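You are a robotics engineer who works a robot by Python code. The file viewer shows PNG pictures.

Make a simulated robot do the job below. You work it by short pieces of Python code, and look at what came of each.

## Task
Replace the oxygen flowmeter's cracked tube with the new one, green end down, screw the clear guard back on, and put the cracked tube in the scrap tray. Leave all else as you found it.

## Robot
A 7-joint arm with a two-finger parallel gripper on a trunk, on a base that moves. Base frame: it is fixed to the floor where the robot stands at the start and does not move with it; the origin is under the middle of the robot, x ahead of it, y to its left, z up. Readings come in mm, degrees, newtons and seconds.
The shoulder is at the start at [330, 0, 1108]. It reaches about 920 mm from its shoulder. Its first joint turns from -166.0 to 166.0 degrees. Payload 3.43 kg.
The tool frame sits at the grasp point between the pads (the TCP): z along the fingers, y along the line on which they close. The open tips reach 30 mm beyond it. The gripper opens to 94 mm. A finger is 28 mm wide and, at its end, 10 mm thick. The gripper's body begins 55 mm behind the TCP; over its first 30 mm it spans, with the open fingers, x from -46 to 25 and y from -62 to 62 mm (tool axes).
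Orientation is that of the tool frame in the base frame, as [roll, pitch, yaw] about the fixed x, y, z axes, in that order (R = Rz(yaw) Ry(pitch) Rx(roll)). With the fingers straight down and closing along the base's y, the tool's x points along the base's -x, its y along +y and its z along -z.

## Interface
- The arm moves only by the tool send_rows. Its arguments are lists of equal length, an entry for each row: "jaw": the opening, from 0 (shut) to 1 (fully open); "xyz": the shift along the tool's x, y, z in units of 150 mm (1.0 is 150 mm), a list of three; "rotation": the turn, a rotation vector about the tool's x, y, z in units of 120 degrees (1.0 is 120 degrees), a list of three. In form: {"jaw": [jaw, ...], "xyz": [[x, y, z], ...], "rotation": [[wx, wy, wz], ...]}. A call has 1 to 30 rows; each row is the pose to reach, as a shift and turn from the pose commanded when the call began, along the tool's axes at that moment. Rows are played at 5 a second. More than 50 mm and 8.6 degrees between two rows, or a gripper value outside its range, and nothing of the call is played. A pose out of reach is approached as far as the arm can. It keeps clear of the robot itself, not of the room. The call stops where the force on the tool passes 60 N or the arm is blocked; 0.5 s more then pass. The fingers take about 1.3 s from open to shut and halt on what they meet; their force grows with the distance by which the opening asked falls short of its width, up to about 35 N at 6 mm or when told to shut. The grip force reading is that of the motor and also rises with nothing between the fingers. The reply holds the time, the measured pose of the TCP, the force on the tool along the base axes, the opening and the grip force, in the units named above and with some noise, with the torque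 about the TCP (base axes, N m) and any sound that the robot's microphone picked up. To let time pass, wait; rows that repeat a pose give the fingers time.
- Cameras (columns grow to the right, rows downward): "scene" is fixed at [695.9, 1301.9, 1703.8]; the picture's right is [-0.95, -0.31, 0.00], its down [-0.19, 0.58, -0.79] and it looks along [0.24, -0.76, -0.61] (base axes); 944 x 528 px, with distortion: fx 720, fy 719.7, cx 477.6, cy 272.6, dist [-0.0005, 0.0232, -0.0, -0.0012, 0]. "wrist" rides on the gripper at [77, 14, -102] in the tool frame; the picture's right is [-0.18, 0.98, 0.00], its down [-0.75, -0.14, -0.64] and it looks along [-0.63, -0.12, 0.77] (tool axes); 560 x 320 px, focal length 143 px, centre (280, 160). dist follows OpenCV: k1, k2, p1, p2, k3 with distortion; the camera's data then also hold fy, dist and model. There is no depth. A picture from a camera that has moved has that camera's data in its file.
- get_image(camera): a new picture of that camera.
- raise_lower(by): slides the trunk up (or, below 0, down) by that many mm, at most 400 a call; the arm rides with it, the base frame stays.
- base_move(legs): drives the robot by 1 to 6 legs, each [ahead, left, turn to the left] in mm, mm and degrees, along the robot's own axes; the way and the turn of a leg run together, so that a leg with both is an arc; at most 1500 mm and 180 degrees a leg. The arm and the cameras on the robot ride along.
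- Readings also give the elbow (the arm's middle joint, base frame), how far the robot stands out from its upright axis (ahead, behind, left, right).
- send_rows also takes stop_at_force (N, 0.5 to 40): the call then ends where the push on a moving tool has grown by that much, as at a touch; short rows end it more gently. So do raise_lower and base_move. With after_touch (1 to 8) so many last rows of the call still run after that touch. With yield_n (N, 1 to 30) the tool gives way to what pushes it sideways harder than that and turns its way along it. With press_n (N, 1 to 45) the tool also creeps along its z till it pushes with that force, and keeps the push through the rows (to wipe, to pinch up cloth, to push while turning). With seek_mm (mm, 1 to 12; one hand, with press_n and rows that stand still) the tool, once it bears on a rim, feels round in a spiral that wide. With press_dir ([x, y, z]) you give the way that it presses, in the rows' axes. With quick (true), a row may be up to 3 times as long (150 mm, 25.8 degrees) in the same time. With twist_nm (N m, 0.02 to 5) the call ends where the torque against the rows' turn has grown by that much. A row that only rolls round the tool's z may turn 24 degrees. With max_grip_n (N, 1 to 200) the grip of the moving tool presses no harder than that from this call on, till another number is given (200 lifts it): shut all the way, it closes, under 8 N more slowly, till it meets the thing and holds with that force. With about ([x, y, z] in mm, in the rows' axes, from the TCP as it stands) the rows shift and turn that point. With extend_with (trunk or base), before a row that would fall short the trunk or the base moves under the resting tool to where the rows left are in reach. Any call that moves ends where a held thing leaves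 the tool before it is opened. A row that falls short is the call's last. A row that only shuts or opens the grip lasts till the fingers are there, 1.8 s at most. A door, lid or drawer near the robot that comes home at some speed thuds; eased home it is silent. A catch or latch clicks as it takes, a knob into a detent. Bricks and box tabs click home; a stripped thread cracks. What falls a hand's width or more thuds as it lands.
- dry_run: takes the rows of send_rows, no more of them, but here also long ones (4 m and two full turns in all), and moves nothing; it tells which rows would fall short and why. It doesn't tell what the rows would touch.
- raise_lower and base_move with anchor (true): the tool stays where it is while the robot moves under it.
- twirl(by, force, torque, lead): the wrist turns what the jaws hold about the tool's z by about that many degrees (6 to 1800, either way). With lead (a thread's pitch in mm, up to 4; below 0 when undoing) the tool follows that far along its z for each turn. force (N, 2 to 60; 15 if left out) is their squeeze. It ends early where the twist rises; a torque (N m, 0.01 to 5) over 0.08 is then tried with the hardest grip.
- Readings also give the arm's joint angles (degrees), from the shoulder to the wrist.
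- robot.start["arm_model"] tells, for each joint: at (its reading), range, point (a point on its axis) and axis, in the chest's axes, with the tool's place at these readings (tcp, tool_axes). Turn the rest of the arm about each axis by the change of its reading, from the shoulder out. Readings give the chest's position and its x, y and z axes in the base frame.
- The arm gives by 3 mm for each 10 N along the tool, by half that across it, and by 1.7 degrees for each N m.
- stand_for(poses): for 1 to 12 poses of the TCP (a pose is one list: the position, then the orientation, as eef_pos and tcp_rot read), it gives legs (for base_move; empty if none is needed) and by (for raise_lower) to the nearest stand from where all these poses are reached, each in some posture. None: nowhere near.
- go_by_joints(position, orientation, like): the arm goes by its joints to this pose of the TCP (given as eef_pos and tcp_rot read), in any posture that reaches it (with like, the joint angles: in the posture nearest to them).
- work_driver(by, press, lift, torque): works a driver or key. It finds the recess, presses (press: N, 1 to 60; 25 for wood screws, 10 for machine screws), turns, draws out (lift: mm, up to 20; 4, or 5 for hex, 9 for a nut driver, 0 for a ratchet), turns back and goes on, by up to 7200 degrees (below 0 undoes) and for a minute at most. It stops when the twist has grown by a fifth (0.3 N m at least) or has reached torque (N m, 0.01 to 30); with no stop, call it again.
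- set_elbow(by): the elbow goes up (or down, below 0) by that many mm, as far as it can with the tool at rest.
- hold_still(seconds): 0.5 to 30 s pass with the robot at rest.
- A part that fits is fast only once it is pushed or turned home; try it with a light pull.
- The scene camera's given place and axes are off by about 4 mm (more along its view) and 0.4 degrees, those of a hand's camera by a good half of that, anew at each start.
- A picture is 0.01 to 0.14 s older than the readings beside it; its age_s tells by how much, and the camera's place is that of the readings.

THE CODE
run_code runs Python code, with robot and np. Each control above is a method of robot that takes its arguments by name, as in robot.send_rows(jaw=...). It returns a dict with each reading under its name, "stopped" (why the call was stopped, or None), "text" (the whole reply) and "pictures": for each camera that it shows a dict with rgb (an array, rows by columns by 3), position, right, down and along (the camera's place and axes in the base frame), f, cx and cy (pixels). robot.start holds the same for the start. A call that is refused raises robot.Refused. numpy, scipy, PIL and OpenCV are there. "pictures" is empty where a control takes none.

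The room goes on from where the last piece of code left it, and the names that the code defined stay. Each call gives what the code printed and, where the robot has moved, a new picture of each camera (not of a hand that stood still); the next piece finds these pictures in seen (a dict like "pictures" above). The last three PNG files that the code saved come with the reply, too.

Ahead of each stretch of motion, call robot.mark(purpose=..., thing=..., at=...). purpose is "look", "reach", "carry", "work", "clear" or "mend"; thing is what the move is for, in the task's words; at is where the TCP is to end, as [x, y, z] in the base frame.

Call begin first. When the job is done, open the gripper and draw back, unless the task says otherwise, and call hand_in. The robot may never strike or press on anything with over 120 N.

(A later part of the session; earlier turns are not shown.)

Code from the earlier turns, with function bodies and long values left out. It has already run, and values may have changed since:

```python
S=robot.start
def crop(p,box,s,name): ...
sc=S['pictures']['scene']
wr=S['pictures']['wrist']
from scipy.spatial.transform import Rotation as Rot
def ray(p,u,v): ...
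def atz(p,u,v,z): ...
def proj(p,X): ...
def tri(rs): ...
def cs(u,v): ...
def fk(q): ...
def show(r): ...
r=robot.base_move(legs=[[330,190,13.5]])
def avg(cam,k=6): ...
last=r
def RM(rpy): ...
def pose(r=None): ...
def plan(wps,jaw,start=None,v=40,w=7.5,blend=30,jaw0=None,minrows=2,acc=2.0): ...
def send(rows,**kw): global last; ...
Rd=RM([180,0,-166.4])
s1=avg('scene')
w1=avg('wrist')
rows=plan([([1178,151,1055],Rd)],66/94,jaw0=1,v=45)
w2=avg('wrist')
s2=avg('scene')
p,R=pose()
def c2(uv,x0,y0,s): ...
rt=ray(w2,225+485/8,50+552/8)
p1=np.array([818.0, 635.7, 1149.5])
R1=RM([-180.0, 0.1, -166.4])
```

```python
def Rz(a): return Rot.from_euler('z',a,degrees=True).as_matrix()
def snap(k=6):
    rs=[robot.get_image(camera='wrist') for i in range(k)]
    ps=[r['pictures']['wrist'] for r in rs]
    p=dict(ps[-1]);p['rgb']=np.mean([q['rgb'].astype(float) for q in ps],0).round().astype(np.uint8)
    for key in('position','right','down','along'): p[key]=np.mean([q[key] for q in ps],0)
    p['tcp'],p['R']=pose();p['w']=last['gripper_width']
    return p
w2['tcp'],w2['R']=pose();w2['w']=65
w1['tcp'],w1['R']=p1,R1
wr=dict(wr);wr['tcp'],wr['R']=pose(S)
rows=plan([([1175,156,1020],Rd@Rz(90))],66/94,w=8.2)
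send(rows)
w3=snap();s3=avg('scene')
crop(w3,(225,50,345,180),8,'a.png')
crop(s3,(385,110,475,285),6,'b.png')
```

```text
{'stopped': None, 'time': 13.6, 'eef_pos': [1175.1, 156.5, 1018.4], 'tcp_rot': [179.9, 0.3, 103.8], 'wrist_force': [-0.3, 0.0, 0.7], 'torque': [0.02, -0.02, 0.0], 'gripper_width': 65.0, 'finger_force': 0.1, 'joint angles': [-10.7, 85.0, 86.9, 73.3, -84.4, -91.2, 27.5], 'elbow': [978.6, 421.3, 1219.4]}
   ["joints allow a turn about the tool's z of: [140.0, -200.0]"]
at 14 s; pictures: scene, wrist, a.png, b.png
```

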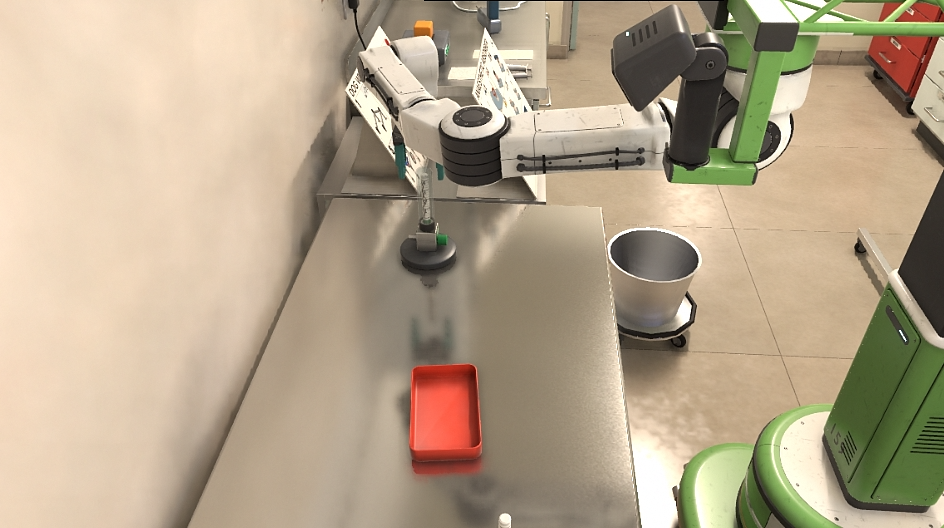

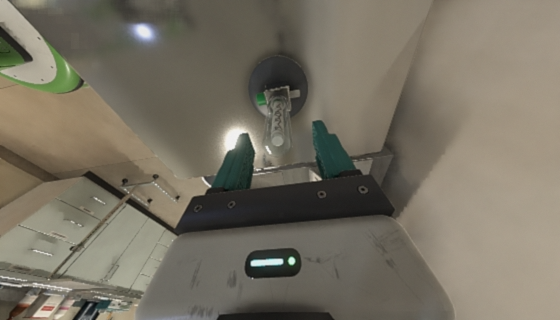

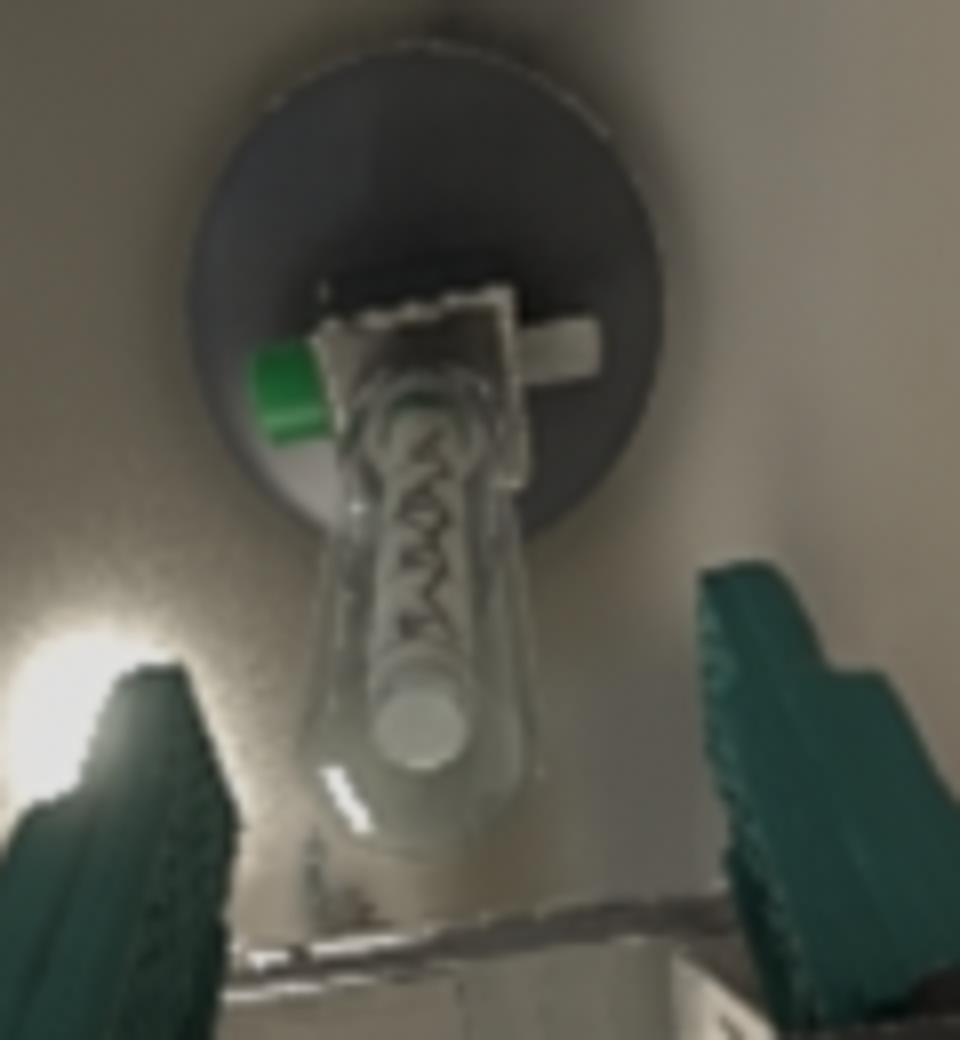

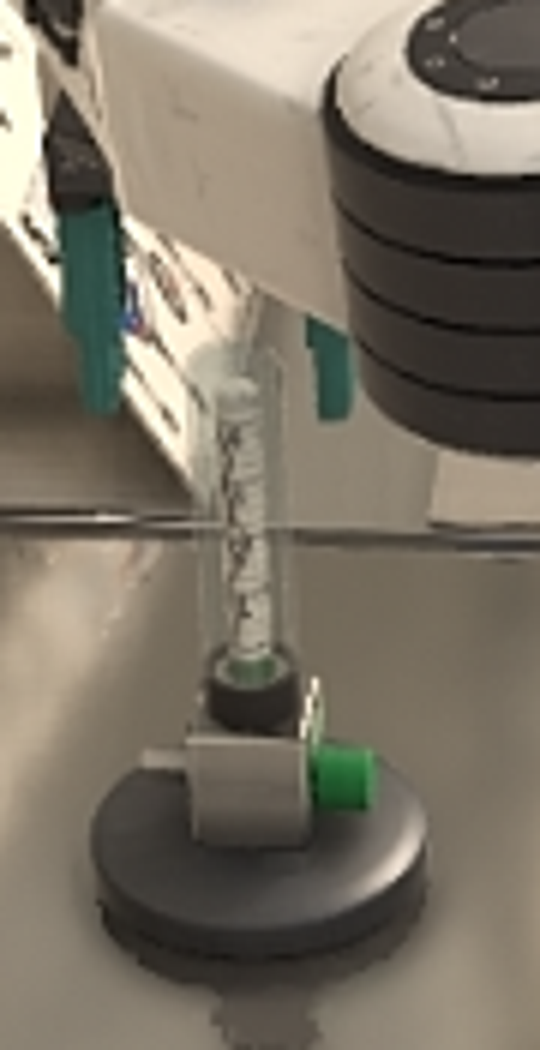

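```python
from scipy.optimize import least_squares
def camR(p): return np.stack([p['right'],p['down'],p['along']],1)
for w in(wr,w1,w2,w3): print(w['R'].T@(w['position']-w['tcp']),(w['R'].T@camR(w)).round(4).tolist())
g=robot.get_image(camera='wrist');print([k for k in g])
def corr(p,e):
    q=dict(p);C=camR(p);q['position']=p['position']+C@e[:3];C=C@Rot.from_rotvec(np.radians(e[3:6])).as_matrix()
    q['right'],q['down'],q['along']=C.T;return q
def u8(u,v): return np.array([225+u/8,50+v/8])
base2=[u8(*a) for a in((247,255),(682,235),(460,8),(300,85),(620,70),(290,390),(640,390),(380,475),(580,455))]
base3=[u8(*a) for a in((188,305),(663,300),(425,42),(270,105),(600,128),(235,455),(620,450),(320,535),(535,535))]
def res(x):
    e=x[:6];A=x[6:9];rb,zb=x[9:11];xf,zf=x[11:13];Lb=x[13:16];r=[]
    r+=list(e[:3]/1.5)+list(e[3:]/.2)
    for w,uv,s in((w1,(125.2,205.5),1),(w2,u8(485,552),.3),(w3,u8(421,727),.3)): r+=list((proj(corr(w,e),A)[0]-uv)/s)
    for w,b in((w2,base2),(w3,base3)):
        c=corr(w,e)
        r+=[(np.linalg.norm(atz(c,*uv,zb)[:2]-A[:2])-rb)/1.5 for uv in b]
        for sg,uv in((-1,u8(183,661)),(1,u8(699,571))): r+=list((proj(c,w['tcp']+w['R']@[xf,sg*32.5,zf])[0]-uv)/.6)
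    r+=[(xf-13)/1.2,(zf-29)/1.2,(zb-819)/3]
    r+=list((proj(corr(wr,e),Lb)[0]-(380+937/7,100+258/7))/1)+list((proj(corr(w1,e),Lb)[0]-(315+458/14,55+265/14))/.5)
    return np.array(r)
x0=np.r_[np.zeros(6),1175,156,994,58,820,13,29,802,817,810]
o=least_squares(res,x0);print(o.x,o.fun);print(np.sqrt(np.diag(np.linalg.inv(o.jac.T@o.jac))))
print(tri([ray(w2,*u8(485,552)),ray(w3,*u8(421,727))]))
E=o.x[:6]
```

```text
[  76.29   13.85 -104.36] [[-0.1866, -0.7524, -0.6317], [0.9824, -0.1444, -0.1182], [-0.0023, -0.6426, 0.7661]]
[  75.26   14.34 -102.43] [[-0.1832, -0.753, -0.6321], [0.9831, -0.1401, -0.118], [0.0003, -0.643, 0.7659]]
[  76.03   13.62 -101.94] [[-0.1839, -0.7537, -0.631], [0.9829, -0.1406, -0.1186], [0.0007, -0.6421, 0.7667]]
[  77.31   14.46 -102.18] [[-0.187, -0.7526, -0.6312], [0.9823, -0.1431, -0.1206], [0.0005, -0.6426, 0.7662]]
['stopped', 'text', 'taken', 'pictures']
[  -0.86   -0.89    0.06    0.04    0.01    0.07 1171.65  156.02  994.46
   58.16  818.64   12.59   28.57  801.34  816.3   809.48] [-0.57 -0.59  0.04  0.18  0.04  0.34 -0.57 -0.08  0.54 -0.35  0.16  0.14
 -0.14 -0.33 -0.71  0.31  0.12 -0.6  -0.03  0.47  0.48 -0.1  -0.99 -0.2
 -0.77  0.22 -0.48  0.63  0.53  0.01  0.03 -0.8   0.29  0.   -0.3   0.84
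 -1.31  0.97 -0.34 -0.36 -0.12  0.13 -0.25 -0.12  0.12]
[0.43 0.88 1.05 0.15 0.12 0.13 0.31 0.31 1.4  0.61 2.62 0.72 0.99 1.65
 2.16 3.29]
(array([1172.19,  156.43,  996.44]), [np.float64(0.2904031635129473), np.float64(0.29040316351246515)])
at 14 s; pictures: none, as the robot has not moved
```

```python
for i in range(6):
    g=robot.get_image(camera='wrist');q=g['pictures']['wrist'];print(q['position'],q['along']*100)
print(g['text'],g['taken'])
print(w3['position'])
```

```text
[1170.4  235.5 1120.2] [  3.57 -64.53 -76.31]
[1170.4  235.5 1120.2] [  3.57 -64.53 -76.31]
[1170.4  235.5 1120.2] [  3.57 -64.53 -76.31]
[1170.4  235.5 1120.2] [  3.57 -64.53 -76.31]
[1170.4  235.5 1120.2] [  3.57 -64.53 -76.31]
[1170.4  235.5 1120.2] [  3.57 -64.53 -76.31]
taken 
[1170.4  235.5 1120.2]
at 14 s; pictures: none, as the robot has not moved
```

```python
MP=np.array([76.5,14.0,-102.2])
MR=Rot.from_matrix([w['R'].T@camR(w) for w in(wr,w1,w2,w3)]).mean().as_matrix()
log=[(w['tcp'],w['R'],w['position'],camR(w)) for w in(wr,w1,w2,w3)]
def cpose(q=None):
    q=q or robot.get_image(camera='wrist')['pictures']['wrist']
    R=Rot.from_matrix(camR(q)@MR.T).as_matrix();return q['position']-R@MP,R
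rpose=pose
def rec(r):
    global last
    last=r;show(r)
    q=robot.get_image(camera='wrist')['pictures']['wrist'];log.append((*rpose(r),q['position'],camR(q)))
    p,R=cpose(q);print('   cam-tcp',p,Rot.from_matrix(R).as_euler('xyz',degrees=True));return r
def send(rows,**kw): return rec(robot.send_rows(**rows,**kw))
pose=lambda r=None: cpose()
def addrows(rows,jaw,k=1):
    for i in range(k):
        rows['jaw'].append(float(jaw));rows['xyz'].append(list(rows['xyz'][-1]));rows['rotation'].append(list(rows['rotation'][-1]))
    return rows
def still(jaw,k=1): return dict(jaw=[float(jaw)]*k,xyz=[[0,0,0]]*k,rotation=[[0,0,0]]*k)
print(cpose()[0],Rot.from_matrix(cpose()[1]).as_euler('xyz',degrees=True))
A=np.array([1171.7,156.0])
robot.mark(purpose='reach',thing='clear guard',at=[1171.7,156,982])
send(plan([([*A,982],Rd@Rz(90))],48/94,jaw0=66/94,v=15))
w4=snap()
crop(w4,(225,60,345,190),8,'a.png')
```

```text
[1175.13  157.37 1018.38] [179.94   0.3  103.69]
{'stopped': None, 'time': 15.2, 'eef_pos': [1171.1, 155.1, 981.9], 'tcp_rot': [-179.9, -0.2, 103.8], 'wrist_force': [0.8, -0.1, 0.4], 'torque': [-0.02, 0.0, -0.05], 'gripper_width': 47.8, 'finger_force': 0.0, 'joint angles': [-10.5, 82.9, 89.7, 73.0, -83.1, -88.4, 27.4], 'elbow': [978.3, 421.8, 1199.5]}
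   ["joints allow a turn about the tool's z of: [140.0, -200.0]"]
   cam-tcp [1173.88  156.47  982.38] [-179.87   -0.26  103.77]
at 15 s; pictures: scene, wrist, a.png
```

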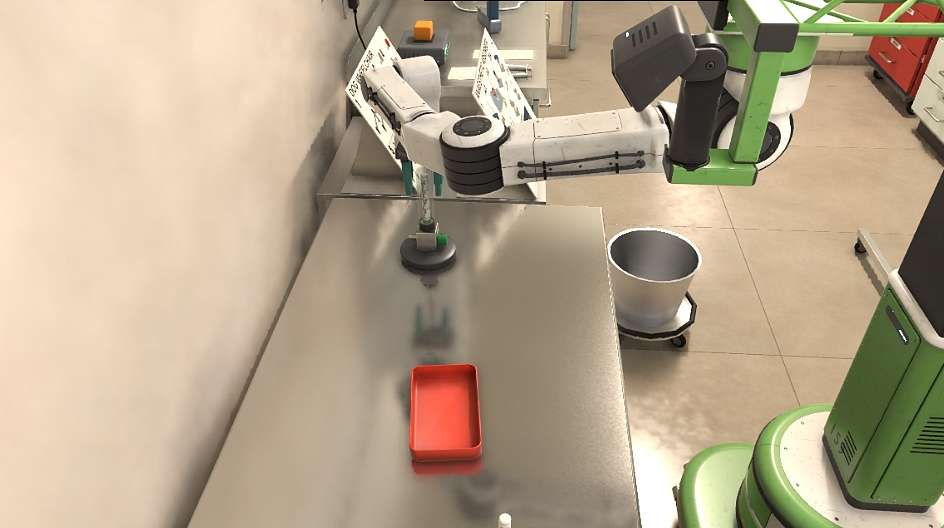

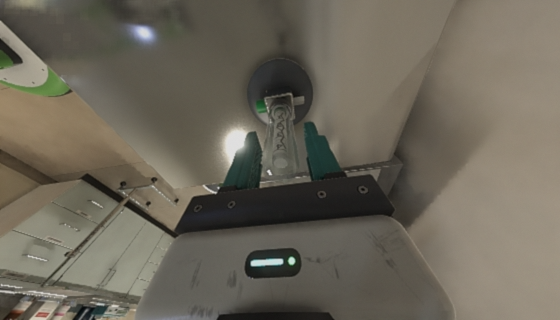

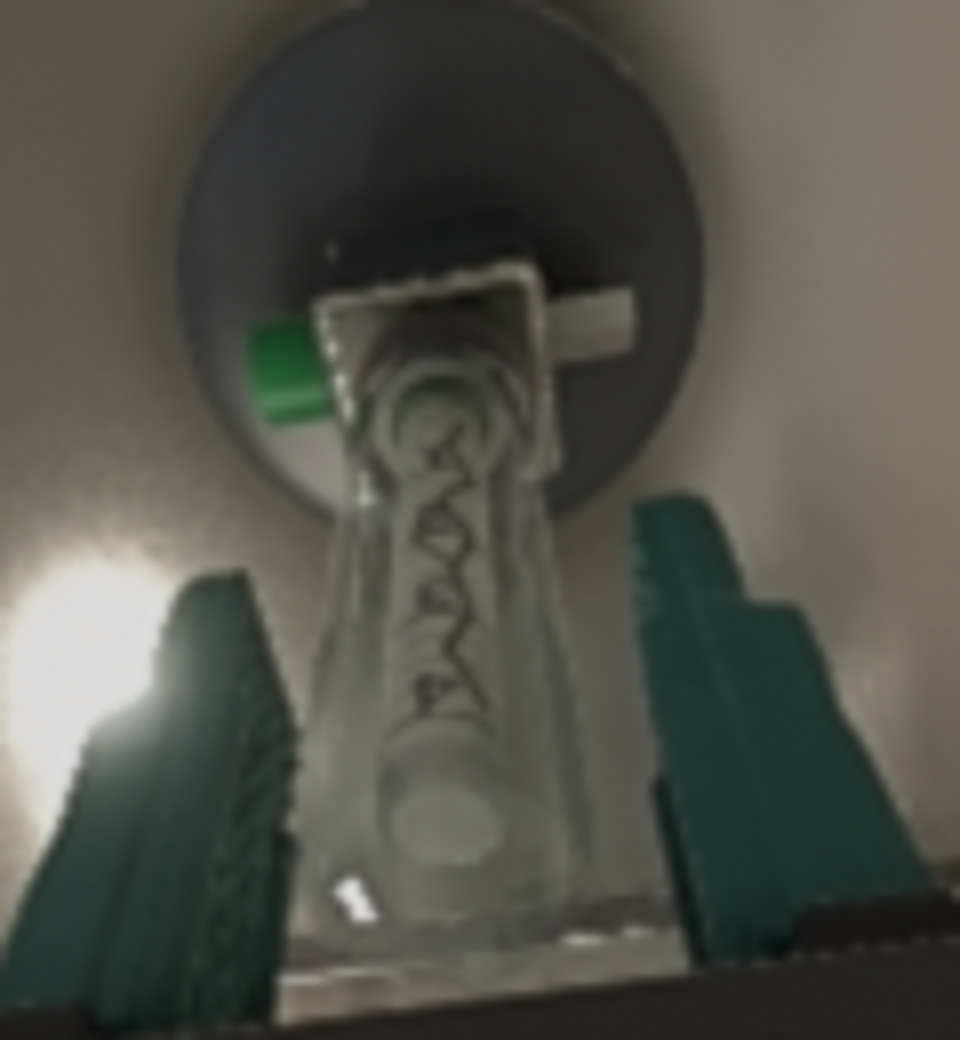

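```python
def intool(w,uv,z,e=None):
    p,R=cpose(w);X=atz(corr(w,E if e is None else e),*uv,z);return X,R.T@(X-p)
print(intool(w4,(225+444/8,60+823/8),994.5))
print([intool(w4,(225+u/8,60+v/8),819)[0] for u,v in((178,270),(703,255))])
def jtcp(r):
    p,R,_=fk(r['joint angles']);C=np.array(r['chest axes']).T
    return np.array(r['chest position'])+C@p,Rot.from_matrix(C@R).as_euler('xyz',degrees=True)
print(jtcp(last),last['chest position'],last['chest axes'],last['robot x, y, heading'])
print(cpose(seen['wrist'])[0],cpose(w4)[0])
```

```text
(array([1173.08,  156.74,  994.5 ]), array([  0.51,  -0.74, -12.11]))
[array([1114.92,  161.  ,  819.  ]), array([1228.49,  170.17,  819.  ])]
(array([1172.53,  156.32,  984.22]), array([-179.93,   -0.19,  103.62])) [626.5, 305.8, 1249.4] [[0.9719, 0.2353, -0.0002], [-0.2353, 0.9719, 0.0], [0.0002, 0.0, 1.0]] [309.0, 225.6, 13.9]
[1173.88  156.47  982.38] [1173.88  156.47  982.38]
at 15 s; pictures: none, as the robot has not moved
```

```python
rows=dict(jaw=[0.,0.,0.],xyz=[[.4/150,-.6/150,0]]*3,rotation=[[0,0,0]]*3)
send(rows,max_grip_n=20)
print(jtcp(last))
w5=snap()
crop(w5,(225,60,345,190),8,'a.png')
```

```text
{'stopped': None, 'time': 17.0, 'eef_pos': [1171.6, 154.9, 983.4], 'tcp_rot': [-179.9, -0.3, 103.6], 'wrist_force': [-3.6, 0.0, 1.6], 'torque': [0.03, -0.06, 0.03], 'gripper_width': 32.9, 'finger_force': 20.8, 'joint angles': [-10.5, 82.8, 89.7, 73.2, -83.1, -88.5, 27.3], 'elbow': [976.5, 421.3, 1200.5]}
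   ['mean force: [-3.64, -0.05, 0.87]', "joints allow a turn about the tool's z of: [140.0, -200.0]"]
   cam-tcp [1172.32  154.8   982.2 ] [-179.8    -0.19  103.66]
(array([1170.82,  155.64,  983.75]), array([-179.79,   -0.23,  103.52]))
at 17 s; pictures: scene, wrist, a.png
```

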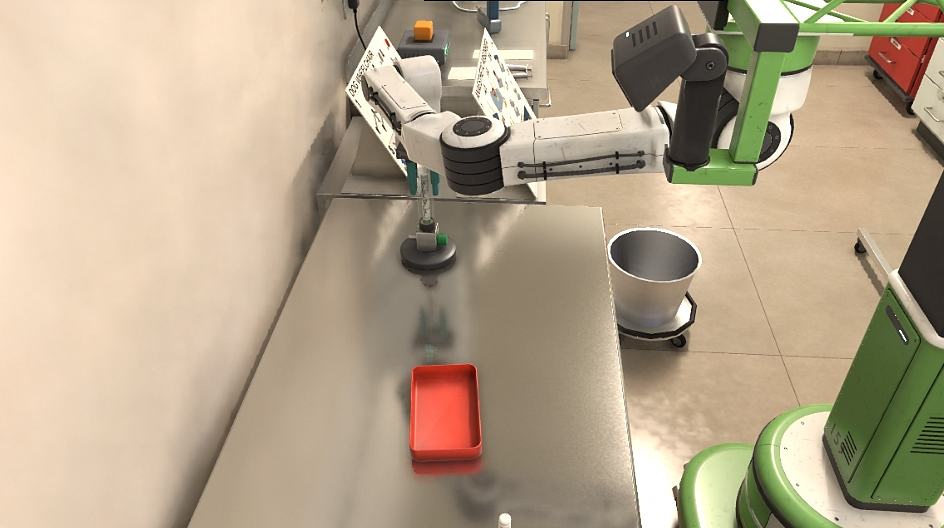

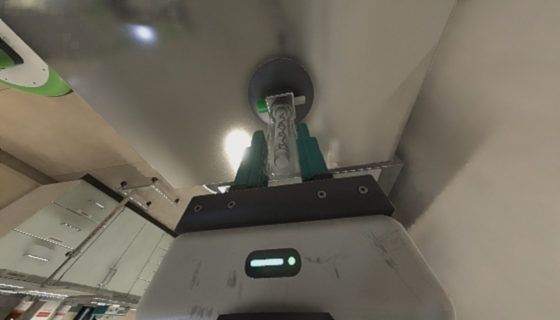

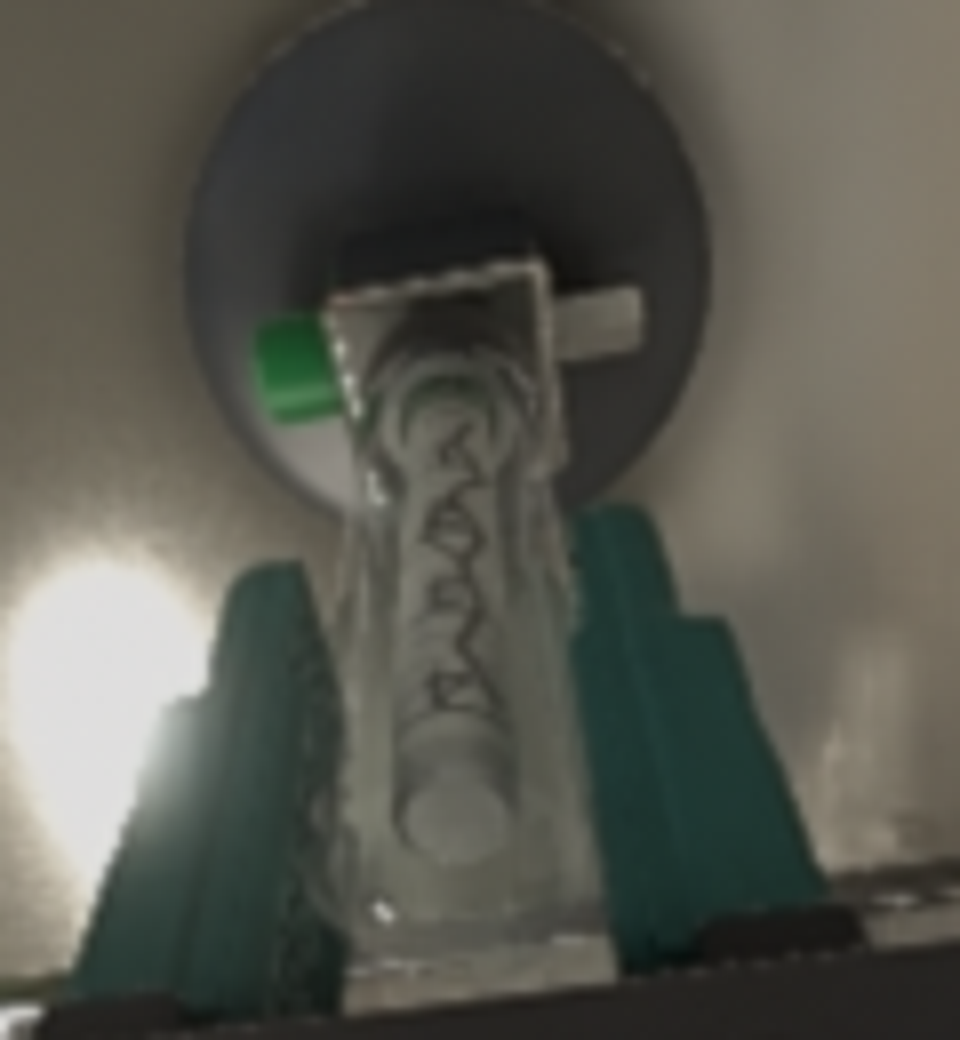

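```python
robot.mark(purpose='work',thing='clear guard',at=[1171.5,155.5,985])
angs=[-3,-8,-14,-20,-25]
rows=dict(jaw=[0.]*5,xyz=[[0,-.4/150,a/360*2/150] for a in angs],rotation=[[0,0,a/120] for a in angs])
send(rows,twist_nm=0.8)
s=avg('scene',3)
crop(s,(385,160,475,295),6,'a.png')
w6=snap();crop(w6,(225,60,345,190),6,'b.png')
```

```text
{'stopped': None, 'time': 18.4, 'eef_pos': [1171.5, 154.9, 983.6], 'tcp_rot': [-179.9, -0.1, 128.6], 'wrist_force': [-1.8, -0.6, 0.6], 'torque': [-0.05, -0.02, -0.09], 'gripper_width': 32.9, 'finger_force': 20.4, 'joint angles': [-10.5, 82.2, 88.7, 73.2, -82.2, -89.2, 2.3], 'elbow': [975.4, 419.6, 1199.9]}
   ["joints allow a turn about the tool's z of: [170.0, -180.0]"]
   cam-tcp [1171.8   155.28  983.47] [179.99  -0.17 128.68]
at 18 s; pictures: scene, wrist, a.png, b.png
```

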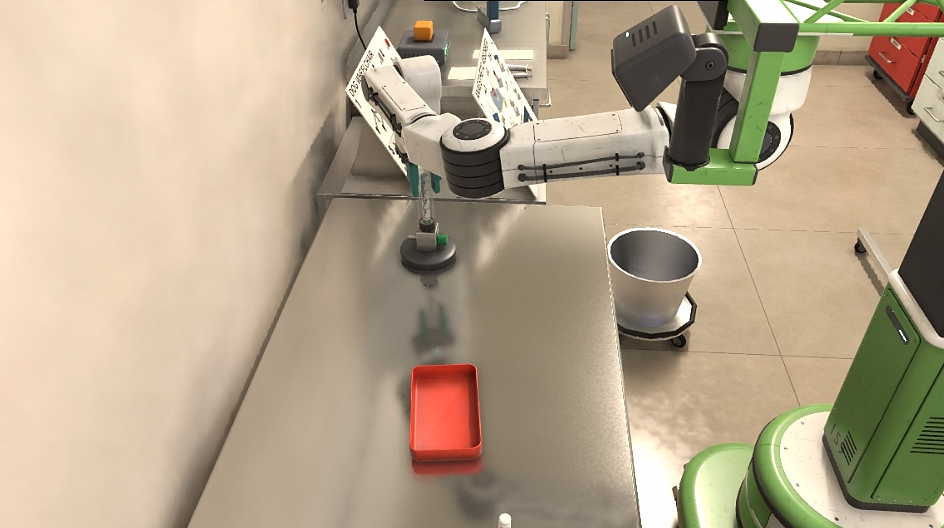

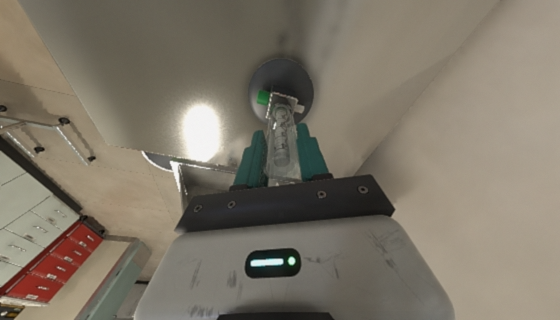

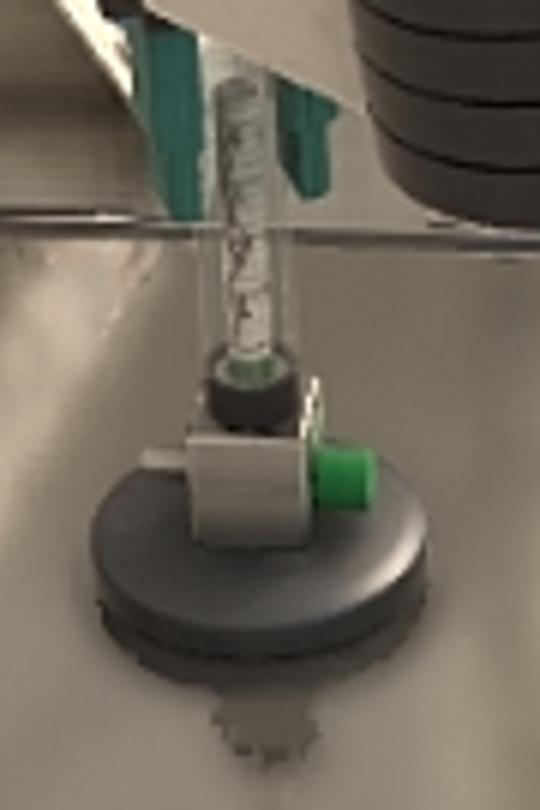

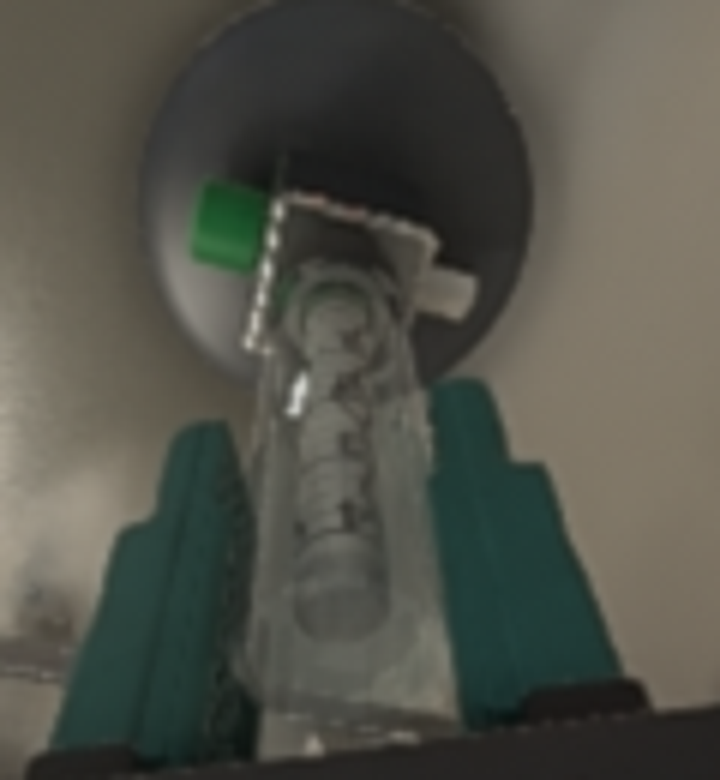

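```python
r=rec(robot.twirl(by=-1080,force=20,torque=0.5,lead=-2.5))
print(jtcp(last))
s=avg('scene',3)
crop(s,(385,160,475,295),6,'a.png')
w7=snap();crop(w7,(225,60,345,190),6,'b.png')
```

```text
{'stopped': 'it has come off its thread and is still held', 'time': 70.5, 'eef_pos': [1171.0, 156.2, 995.5], 'tcp_rot': [179.9, 0.0, -71.2], 'wrist_force': [0.1, 0.5, -0.4], 'torque': [-0.02, 0.01, 0.01], 'gripper_width': 32.9, 'finger_force': 21.1, 'joint angles': [-5.4, 62.3, 55.0, 76.5, -51.9, -112.7, -149.6], 'elbow': [955.7, 386.8, 1094.5]}
   ['fingers rolled: -1060.0', 'strokes: 7', 'stopped: it has come off its thread and is still held']
   cam-tcp [1169.34  155.68  995.98] [179.85  -0.06 -70.94]
(array([1170.27,  156.33,  996.6 ]), array([179.9,   0. , -71.1]))
at 70 s; pictures: scene, wrist, a.png, b.png
```

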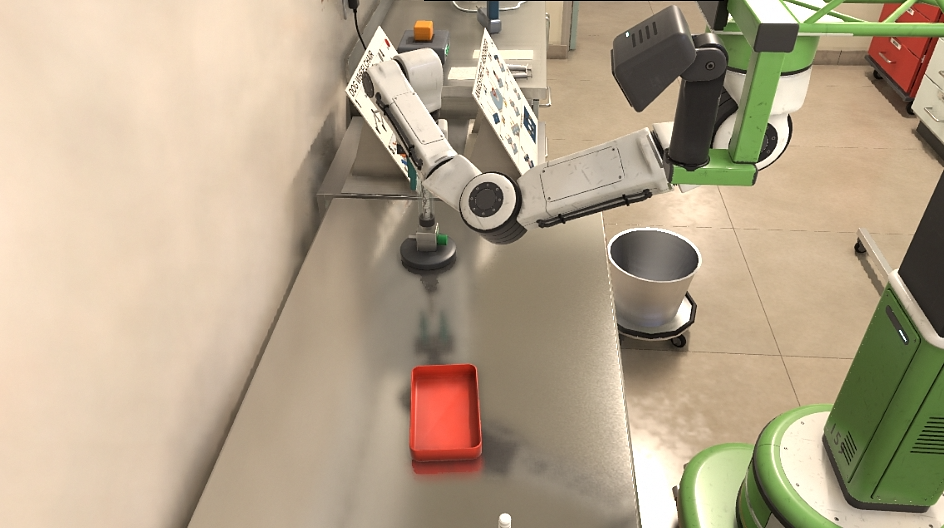

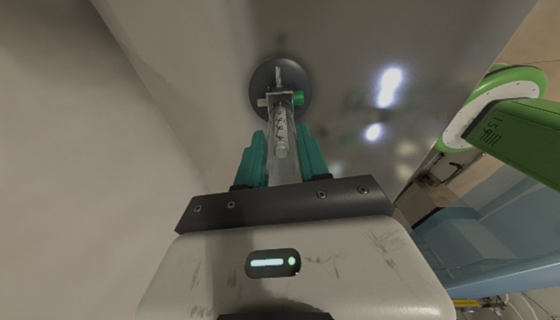

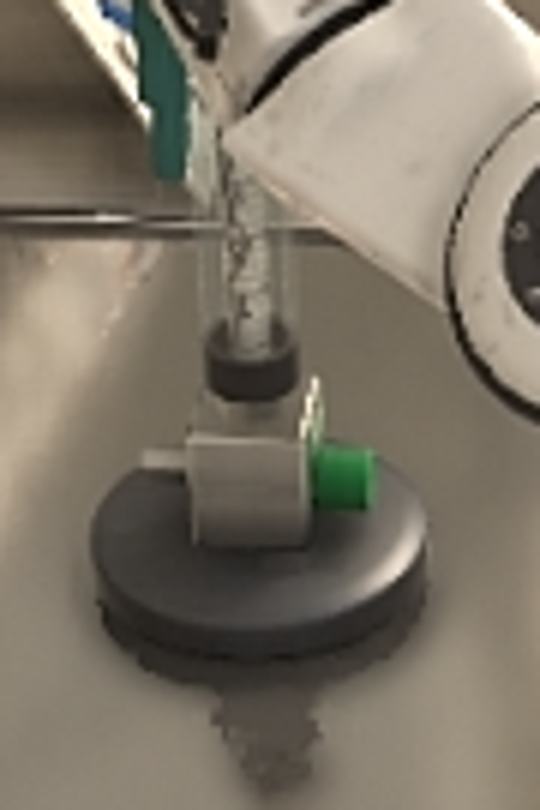

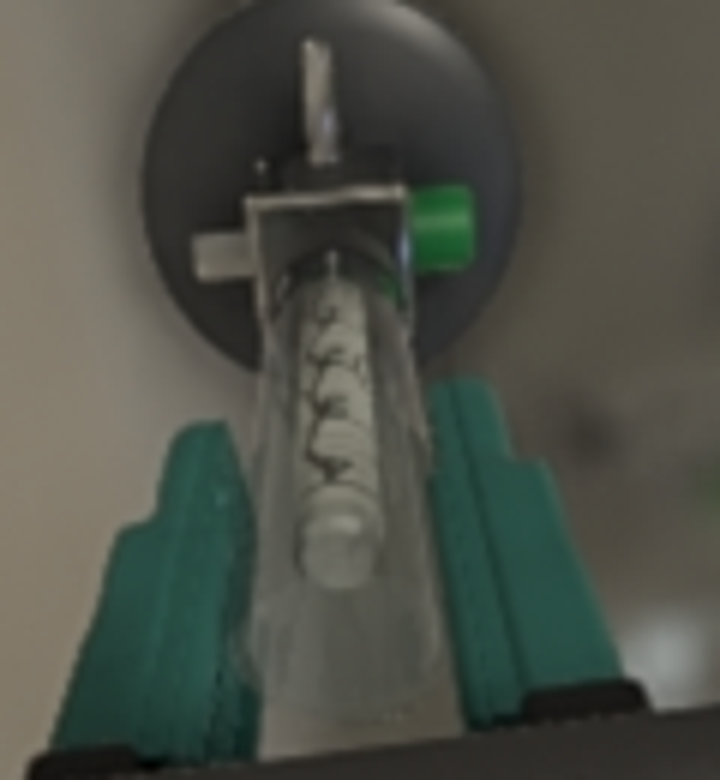

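```python
def RY(yaw): return RM([180,0,yaw])
def est():
    a,Ra=rpose(last);b,Rb=cpose();c,_=jtcp(last)
    return (a+b+c)/3,Rot.from_matrix([Ra,Rb]).mean().as_matrix()
pose=lambda r=None: est()
p,R=pose();print(p)
A=np.array([1171.2,155.6])
st=(np.array([*A,996.]),R)
rows=plan([([*A,1138],RY(-145))],0,start=st,v=16,w=8.2)
d=robot.dry_run(**rows)['text'];print(len(rows['jaw']),d)
if 'every row' in d:
    robot.mark(purpose='carry',thing='clear guard',at=[1051,78,922])
    send(rows);print(pose()[0])
    s=avg('scene',3);crop(s,(385,120,475,295),6,'a.png')
    w8=snap();crop(w8,(225,40,345,190),6,'b.png')
```

```text
[1170.2   156.07  996.03]
12 every row is in reach
{'stopped': None, 'time': 73.3, 'eef_pos': [1170.3, 155.9, 1136.4], 'tcp_rot': [-180.0, -0.1, -145.0], 'wrist_force': [0.2, -0.2, -0.8], 'torque': [-0.02, 0.04, 0.02], 'gripper_width': 32.9, 'finger_force': 20.6, 'joint angles': [-9.5, 91.8, 77.4, 72.3, -87.9, -102.4, -84.1], 'elbow': [981.6, 416.1, 1271.5]}
   ["joints allow a turn about the tool's z of: [250.0, -90.0]"]
   cam-tcp [1171.08  156.11 1137.76] [-179.85   -0.05 -145.02]
[1171.01  155.61 1137.2 ]
at 73 s; pictures: scene, wrist, a.png, b.png
```

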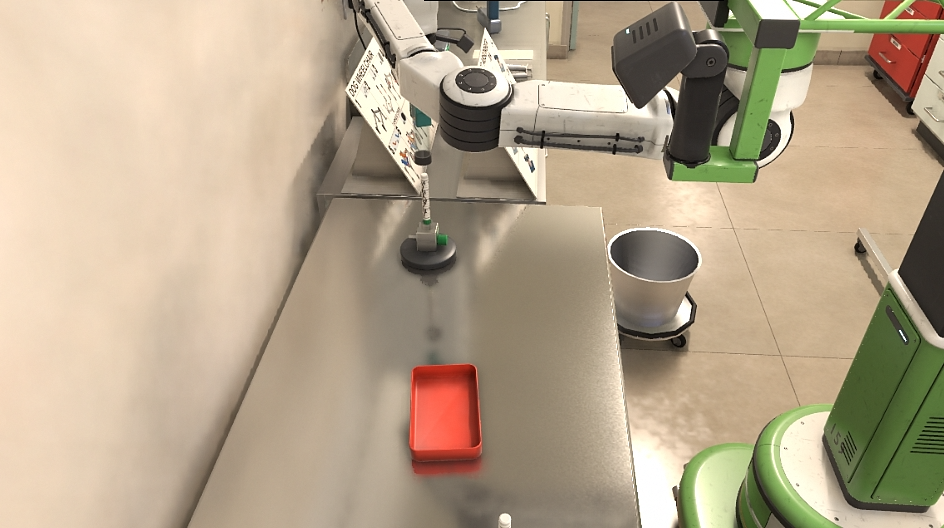

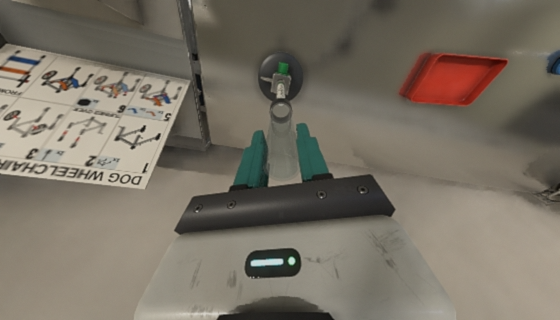

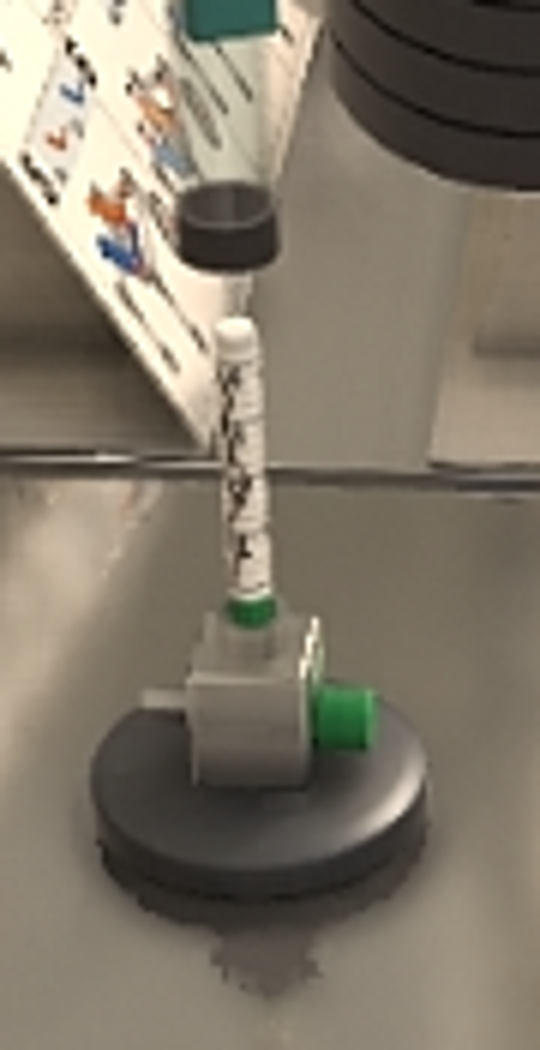

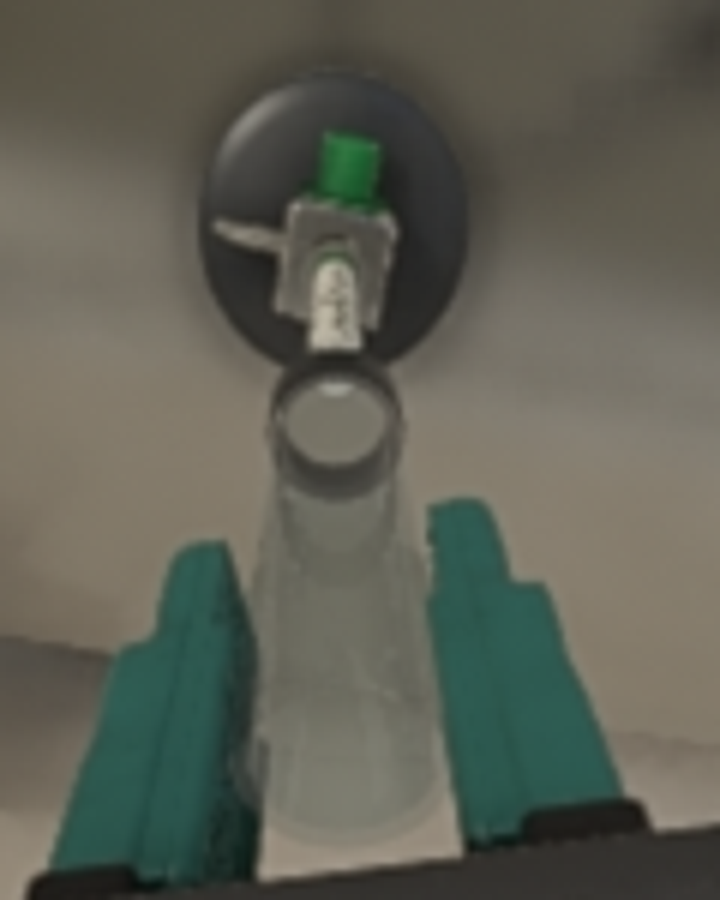

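```python
s_oldtube=avg('scene',8)
G=np.array([1051,78.])
rows=plan([([1075,93,1130],RY(160)),([*G,1040],RY(130)),([*G,930],RY(103.6))],0,v=30,w=8.2,blend=40)
d=robot.dry_run(**rows)['text'];print(len(rows['jaw']),d)
if 'every row' in d:
    send(rows);print(pose()[0])
    rows=plan([([*G,906],RY(103.6))],0,v=2,acc=0)
    send(rows,stop_at_force=2.5);print(pose()[0])
    s=avg('scene',3);crop(s,(400,160,540,300),6,'a.png')
    w9=snap();crop(w9,(225,40,385,190),6,'b.png')
```

```text
17 every row is in reach
{'stopped': None, 'time': 77.2, 'eef_pos': [1049.9, 79.4, 930.8], 'tcp_rot': [-180.0, -0.1, 103.9], 'wrist_force': [0.3, -0.2, 0.3], 'torque': [0.02, -0.03, 0.01], 'gripper_width': 32.9, 'finger_force': 20.7, 'joint angles': [-7.3, 77.3, 94.0, 92.4, -77.2, -86.9, 3.9], 'elbow': [977.0, 397.8, 1163.8]}
   ["joints allow a turn about the tool's z of: [170.0, -190.0]"]
   cam-tcp [1049.6    80.16  930.63] [-179.98   -0.28  103.88]
[1049.32   79.33  930.92]
{'stopped': "stopped in row 9: the force on the tool changed by as much as was asked; the commanded pose now lies on the row's line, as far along as the tool got", 'time': 79.5, 'eef_pos': [1052.9, 77.3, 914.4], 'tcp_rot': [-179.9, -0.3, 103.4], 'wrist_force': [0.7, 0.9, -0.2], 'torque': [0.0, 0.01, -0.01], 'gripper_width': 32.9, 'finger_force': 20.3, 'joint angles': [-6.9, 76.1, 94.6, 90.9, -76.0, -86.0, 5.0], 'elbow': [976.2, 394.1, 1157.8]}
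   ["joints allow a turn about the tool's z of: [160.0, -190.0]", "stopped in row 9: the force on the tool changed by as much as was asked; the commanded pose now lies on the row's line, as far along as the tool got"]
   cam-tcp [1052.62   78.3   916.45] [-179.9    -0.28  103.54]
[1052.48   77.49  916.15]
at 79 s; pictures: scene, wrist, a.png, b.png
```

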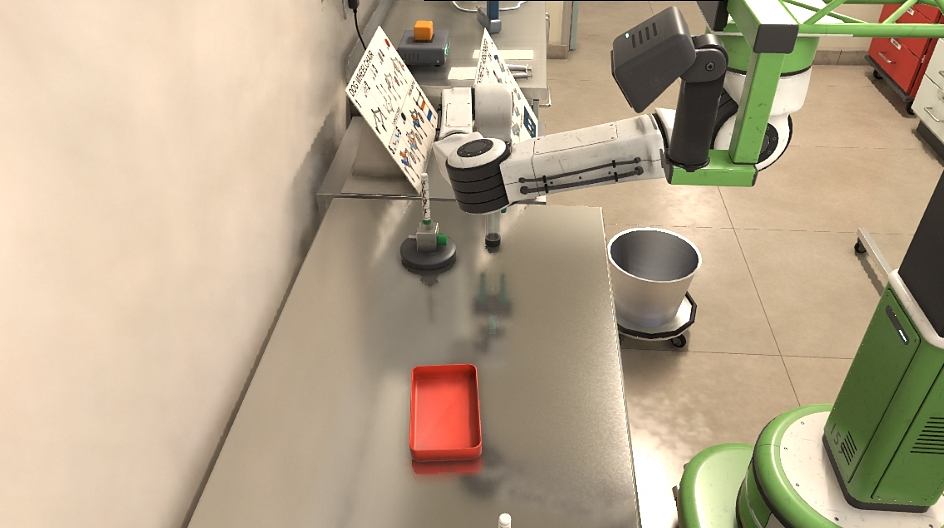

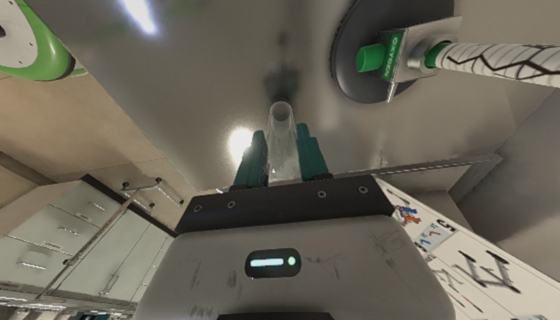

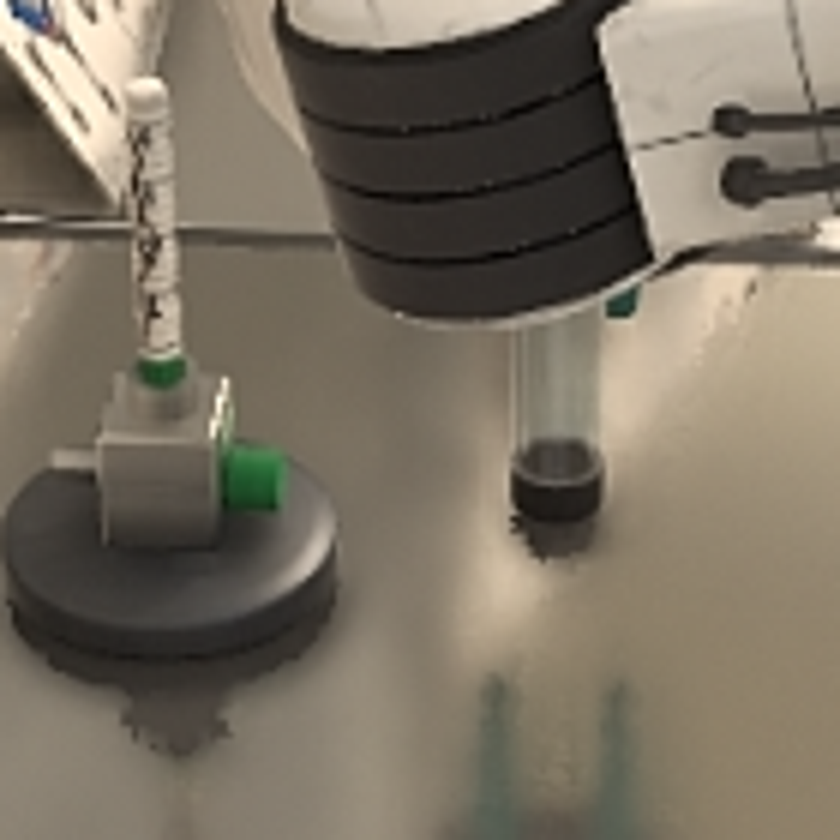

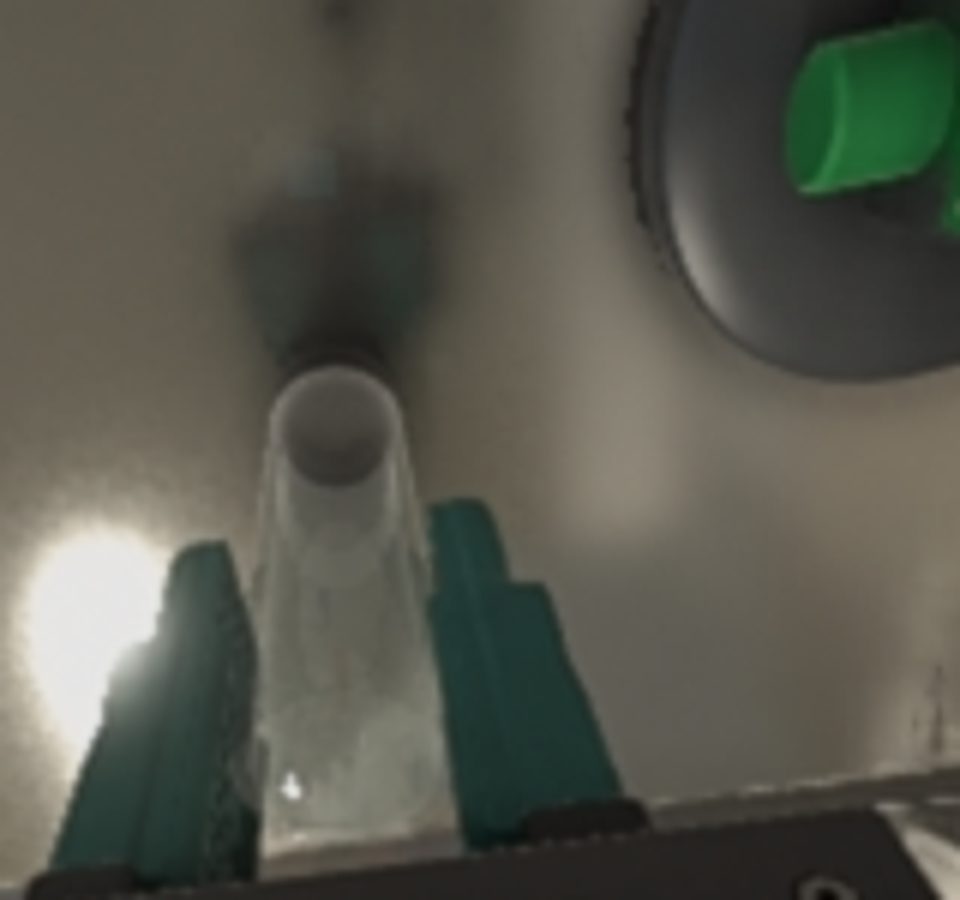

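```python
Gp=np.array([1052.5,77.7,916.]);GR=pose()[1];w_guard=w9
def Ry(a): return Rot.from_euler('y',a,degrees=True).as_matrix()
n=RY(103.6)[:,1];t=RY(103.6)[:,0]
def nt(a,b,z): return a*n+b*t+np.array([0,0,z])
def gpts(w):
    P=[[x,s*(w/2+y),z] for x in(-14,0,14) for s in(-1,1) for z in np.arange(-55,31,8.5) for y in(0,10 if z>8 else 18)]
    P+=[[x,y,z] for x in np.linspace(-46,25,5) for y in np.linspace(-62,62,9) for z in(-55,-85,-120)]
    P+=[[x,y,z] for x in(55,80,110) for y in(-15,14,45) for z in(-80,-105,-130)]
    return np.array(P)
def clear(rows,start,cyl):
    p0,R0=start;out={k:1e9 for k in cyl};zmin=1e9
    for j,x,r in zip(rows['jaw'],rows['xyz'],rows['rotation']):
        R=R0@Rot.from_rotvec(np.radians(np.array(r)*120)).as_matrix();P=gpts(j*94)@R.T+p0+R0@np.array(x)*150
        zmin=min(zmin,P[:,2].min())
        for k,(c,rad,top) in cyl.items():
            dr=np.maximum(np.linalg.norm(P[:,:2]-c[:2],axis=1)-rad,0);dz=np.maximum(P[:,2]-top,0)
            out[k]=min(out[k],round(float(np.hypot(dr,dz).min()),1))
    return out,round(zmin,1)
cyl={'tube':(A,7.5,996),'guard':(Gp,17,943)}
Rs=RY(103.6)@Ry(-80)
gp=np.array([*A,947.]);Tg=gp-21*Rs[:,2];Tpre=Tg-45*Rs[:,2]
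print(Tg,Tpre,Tpre@n,Tpre@t)
robot.mark(purpose='clear',thing='clear guard',at=[1052.5,77.7,995])
rows=still(54/94,2)
up=plan([(Gp+[0,0,78],GR)],54/94,start=(Gp,GR),v=25)
for k in rows: rows[k]+=up[k]
send(rows)
w10=snap();crop(w10,(225,40,385,190),6,'b.png')
st=pose()
rows=plan([(nt(1085,-55,995),RY(103.6)@Ry(-42)),(Tpre,Rs)],42/94,jaw0=54/94,start=st,v=30,w=8,blend=40)
print(clear(rows,st,cyl),len(rows['jaw']),robot.dry_run(**rows)['text'])
```

```text
[1166.34  175.7   950.65] [1155.92  218.77  958.46] 1174.9488366763564 -59.163999476925746
{'stopped': None, 'time': 81.9, 'eef_pos': [1052.8, 76.9, 995.5], 'tcp_rot': [-179.9, -0.3, 103.4], 'wrist_force': [-0.2, -0.5, -0.1], 'torque': [-0.03, 0.0, 0.0], 'gripper_width': 54.1, 'finger_force': 0.1, 'joint angles': [-7.1, 81.8, 88.9, 93.9, -82.0, -91.8, 3.6], 'elbow': [981.2, 400.4, 1196.7]}
   ["joints allow a turn about the tool's z of: [160.0, -180.0]"]
   cam-tcp [1054.27   78.68  994.24] [-179.86   -0.22  103.47]
({'tube': 25.8, 'guard': 23.6}, np.float64(864.0)) 13 every row is in reach
at 82 s; pictures: scene, wrist, b.png
```

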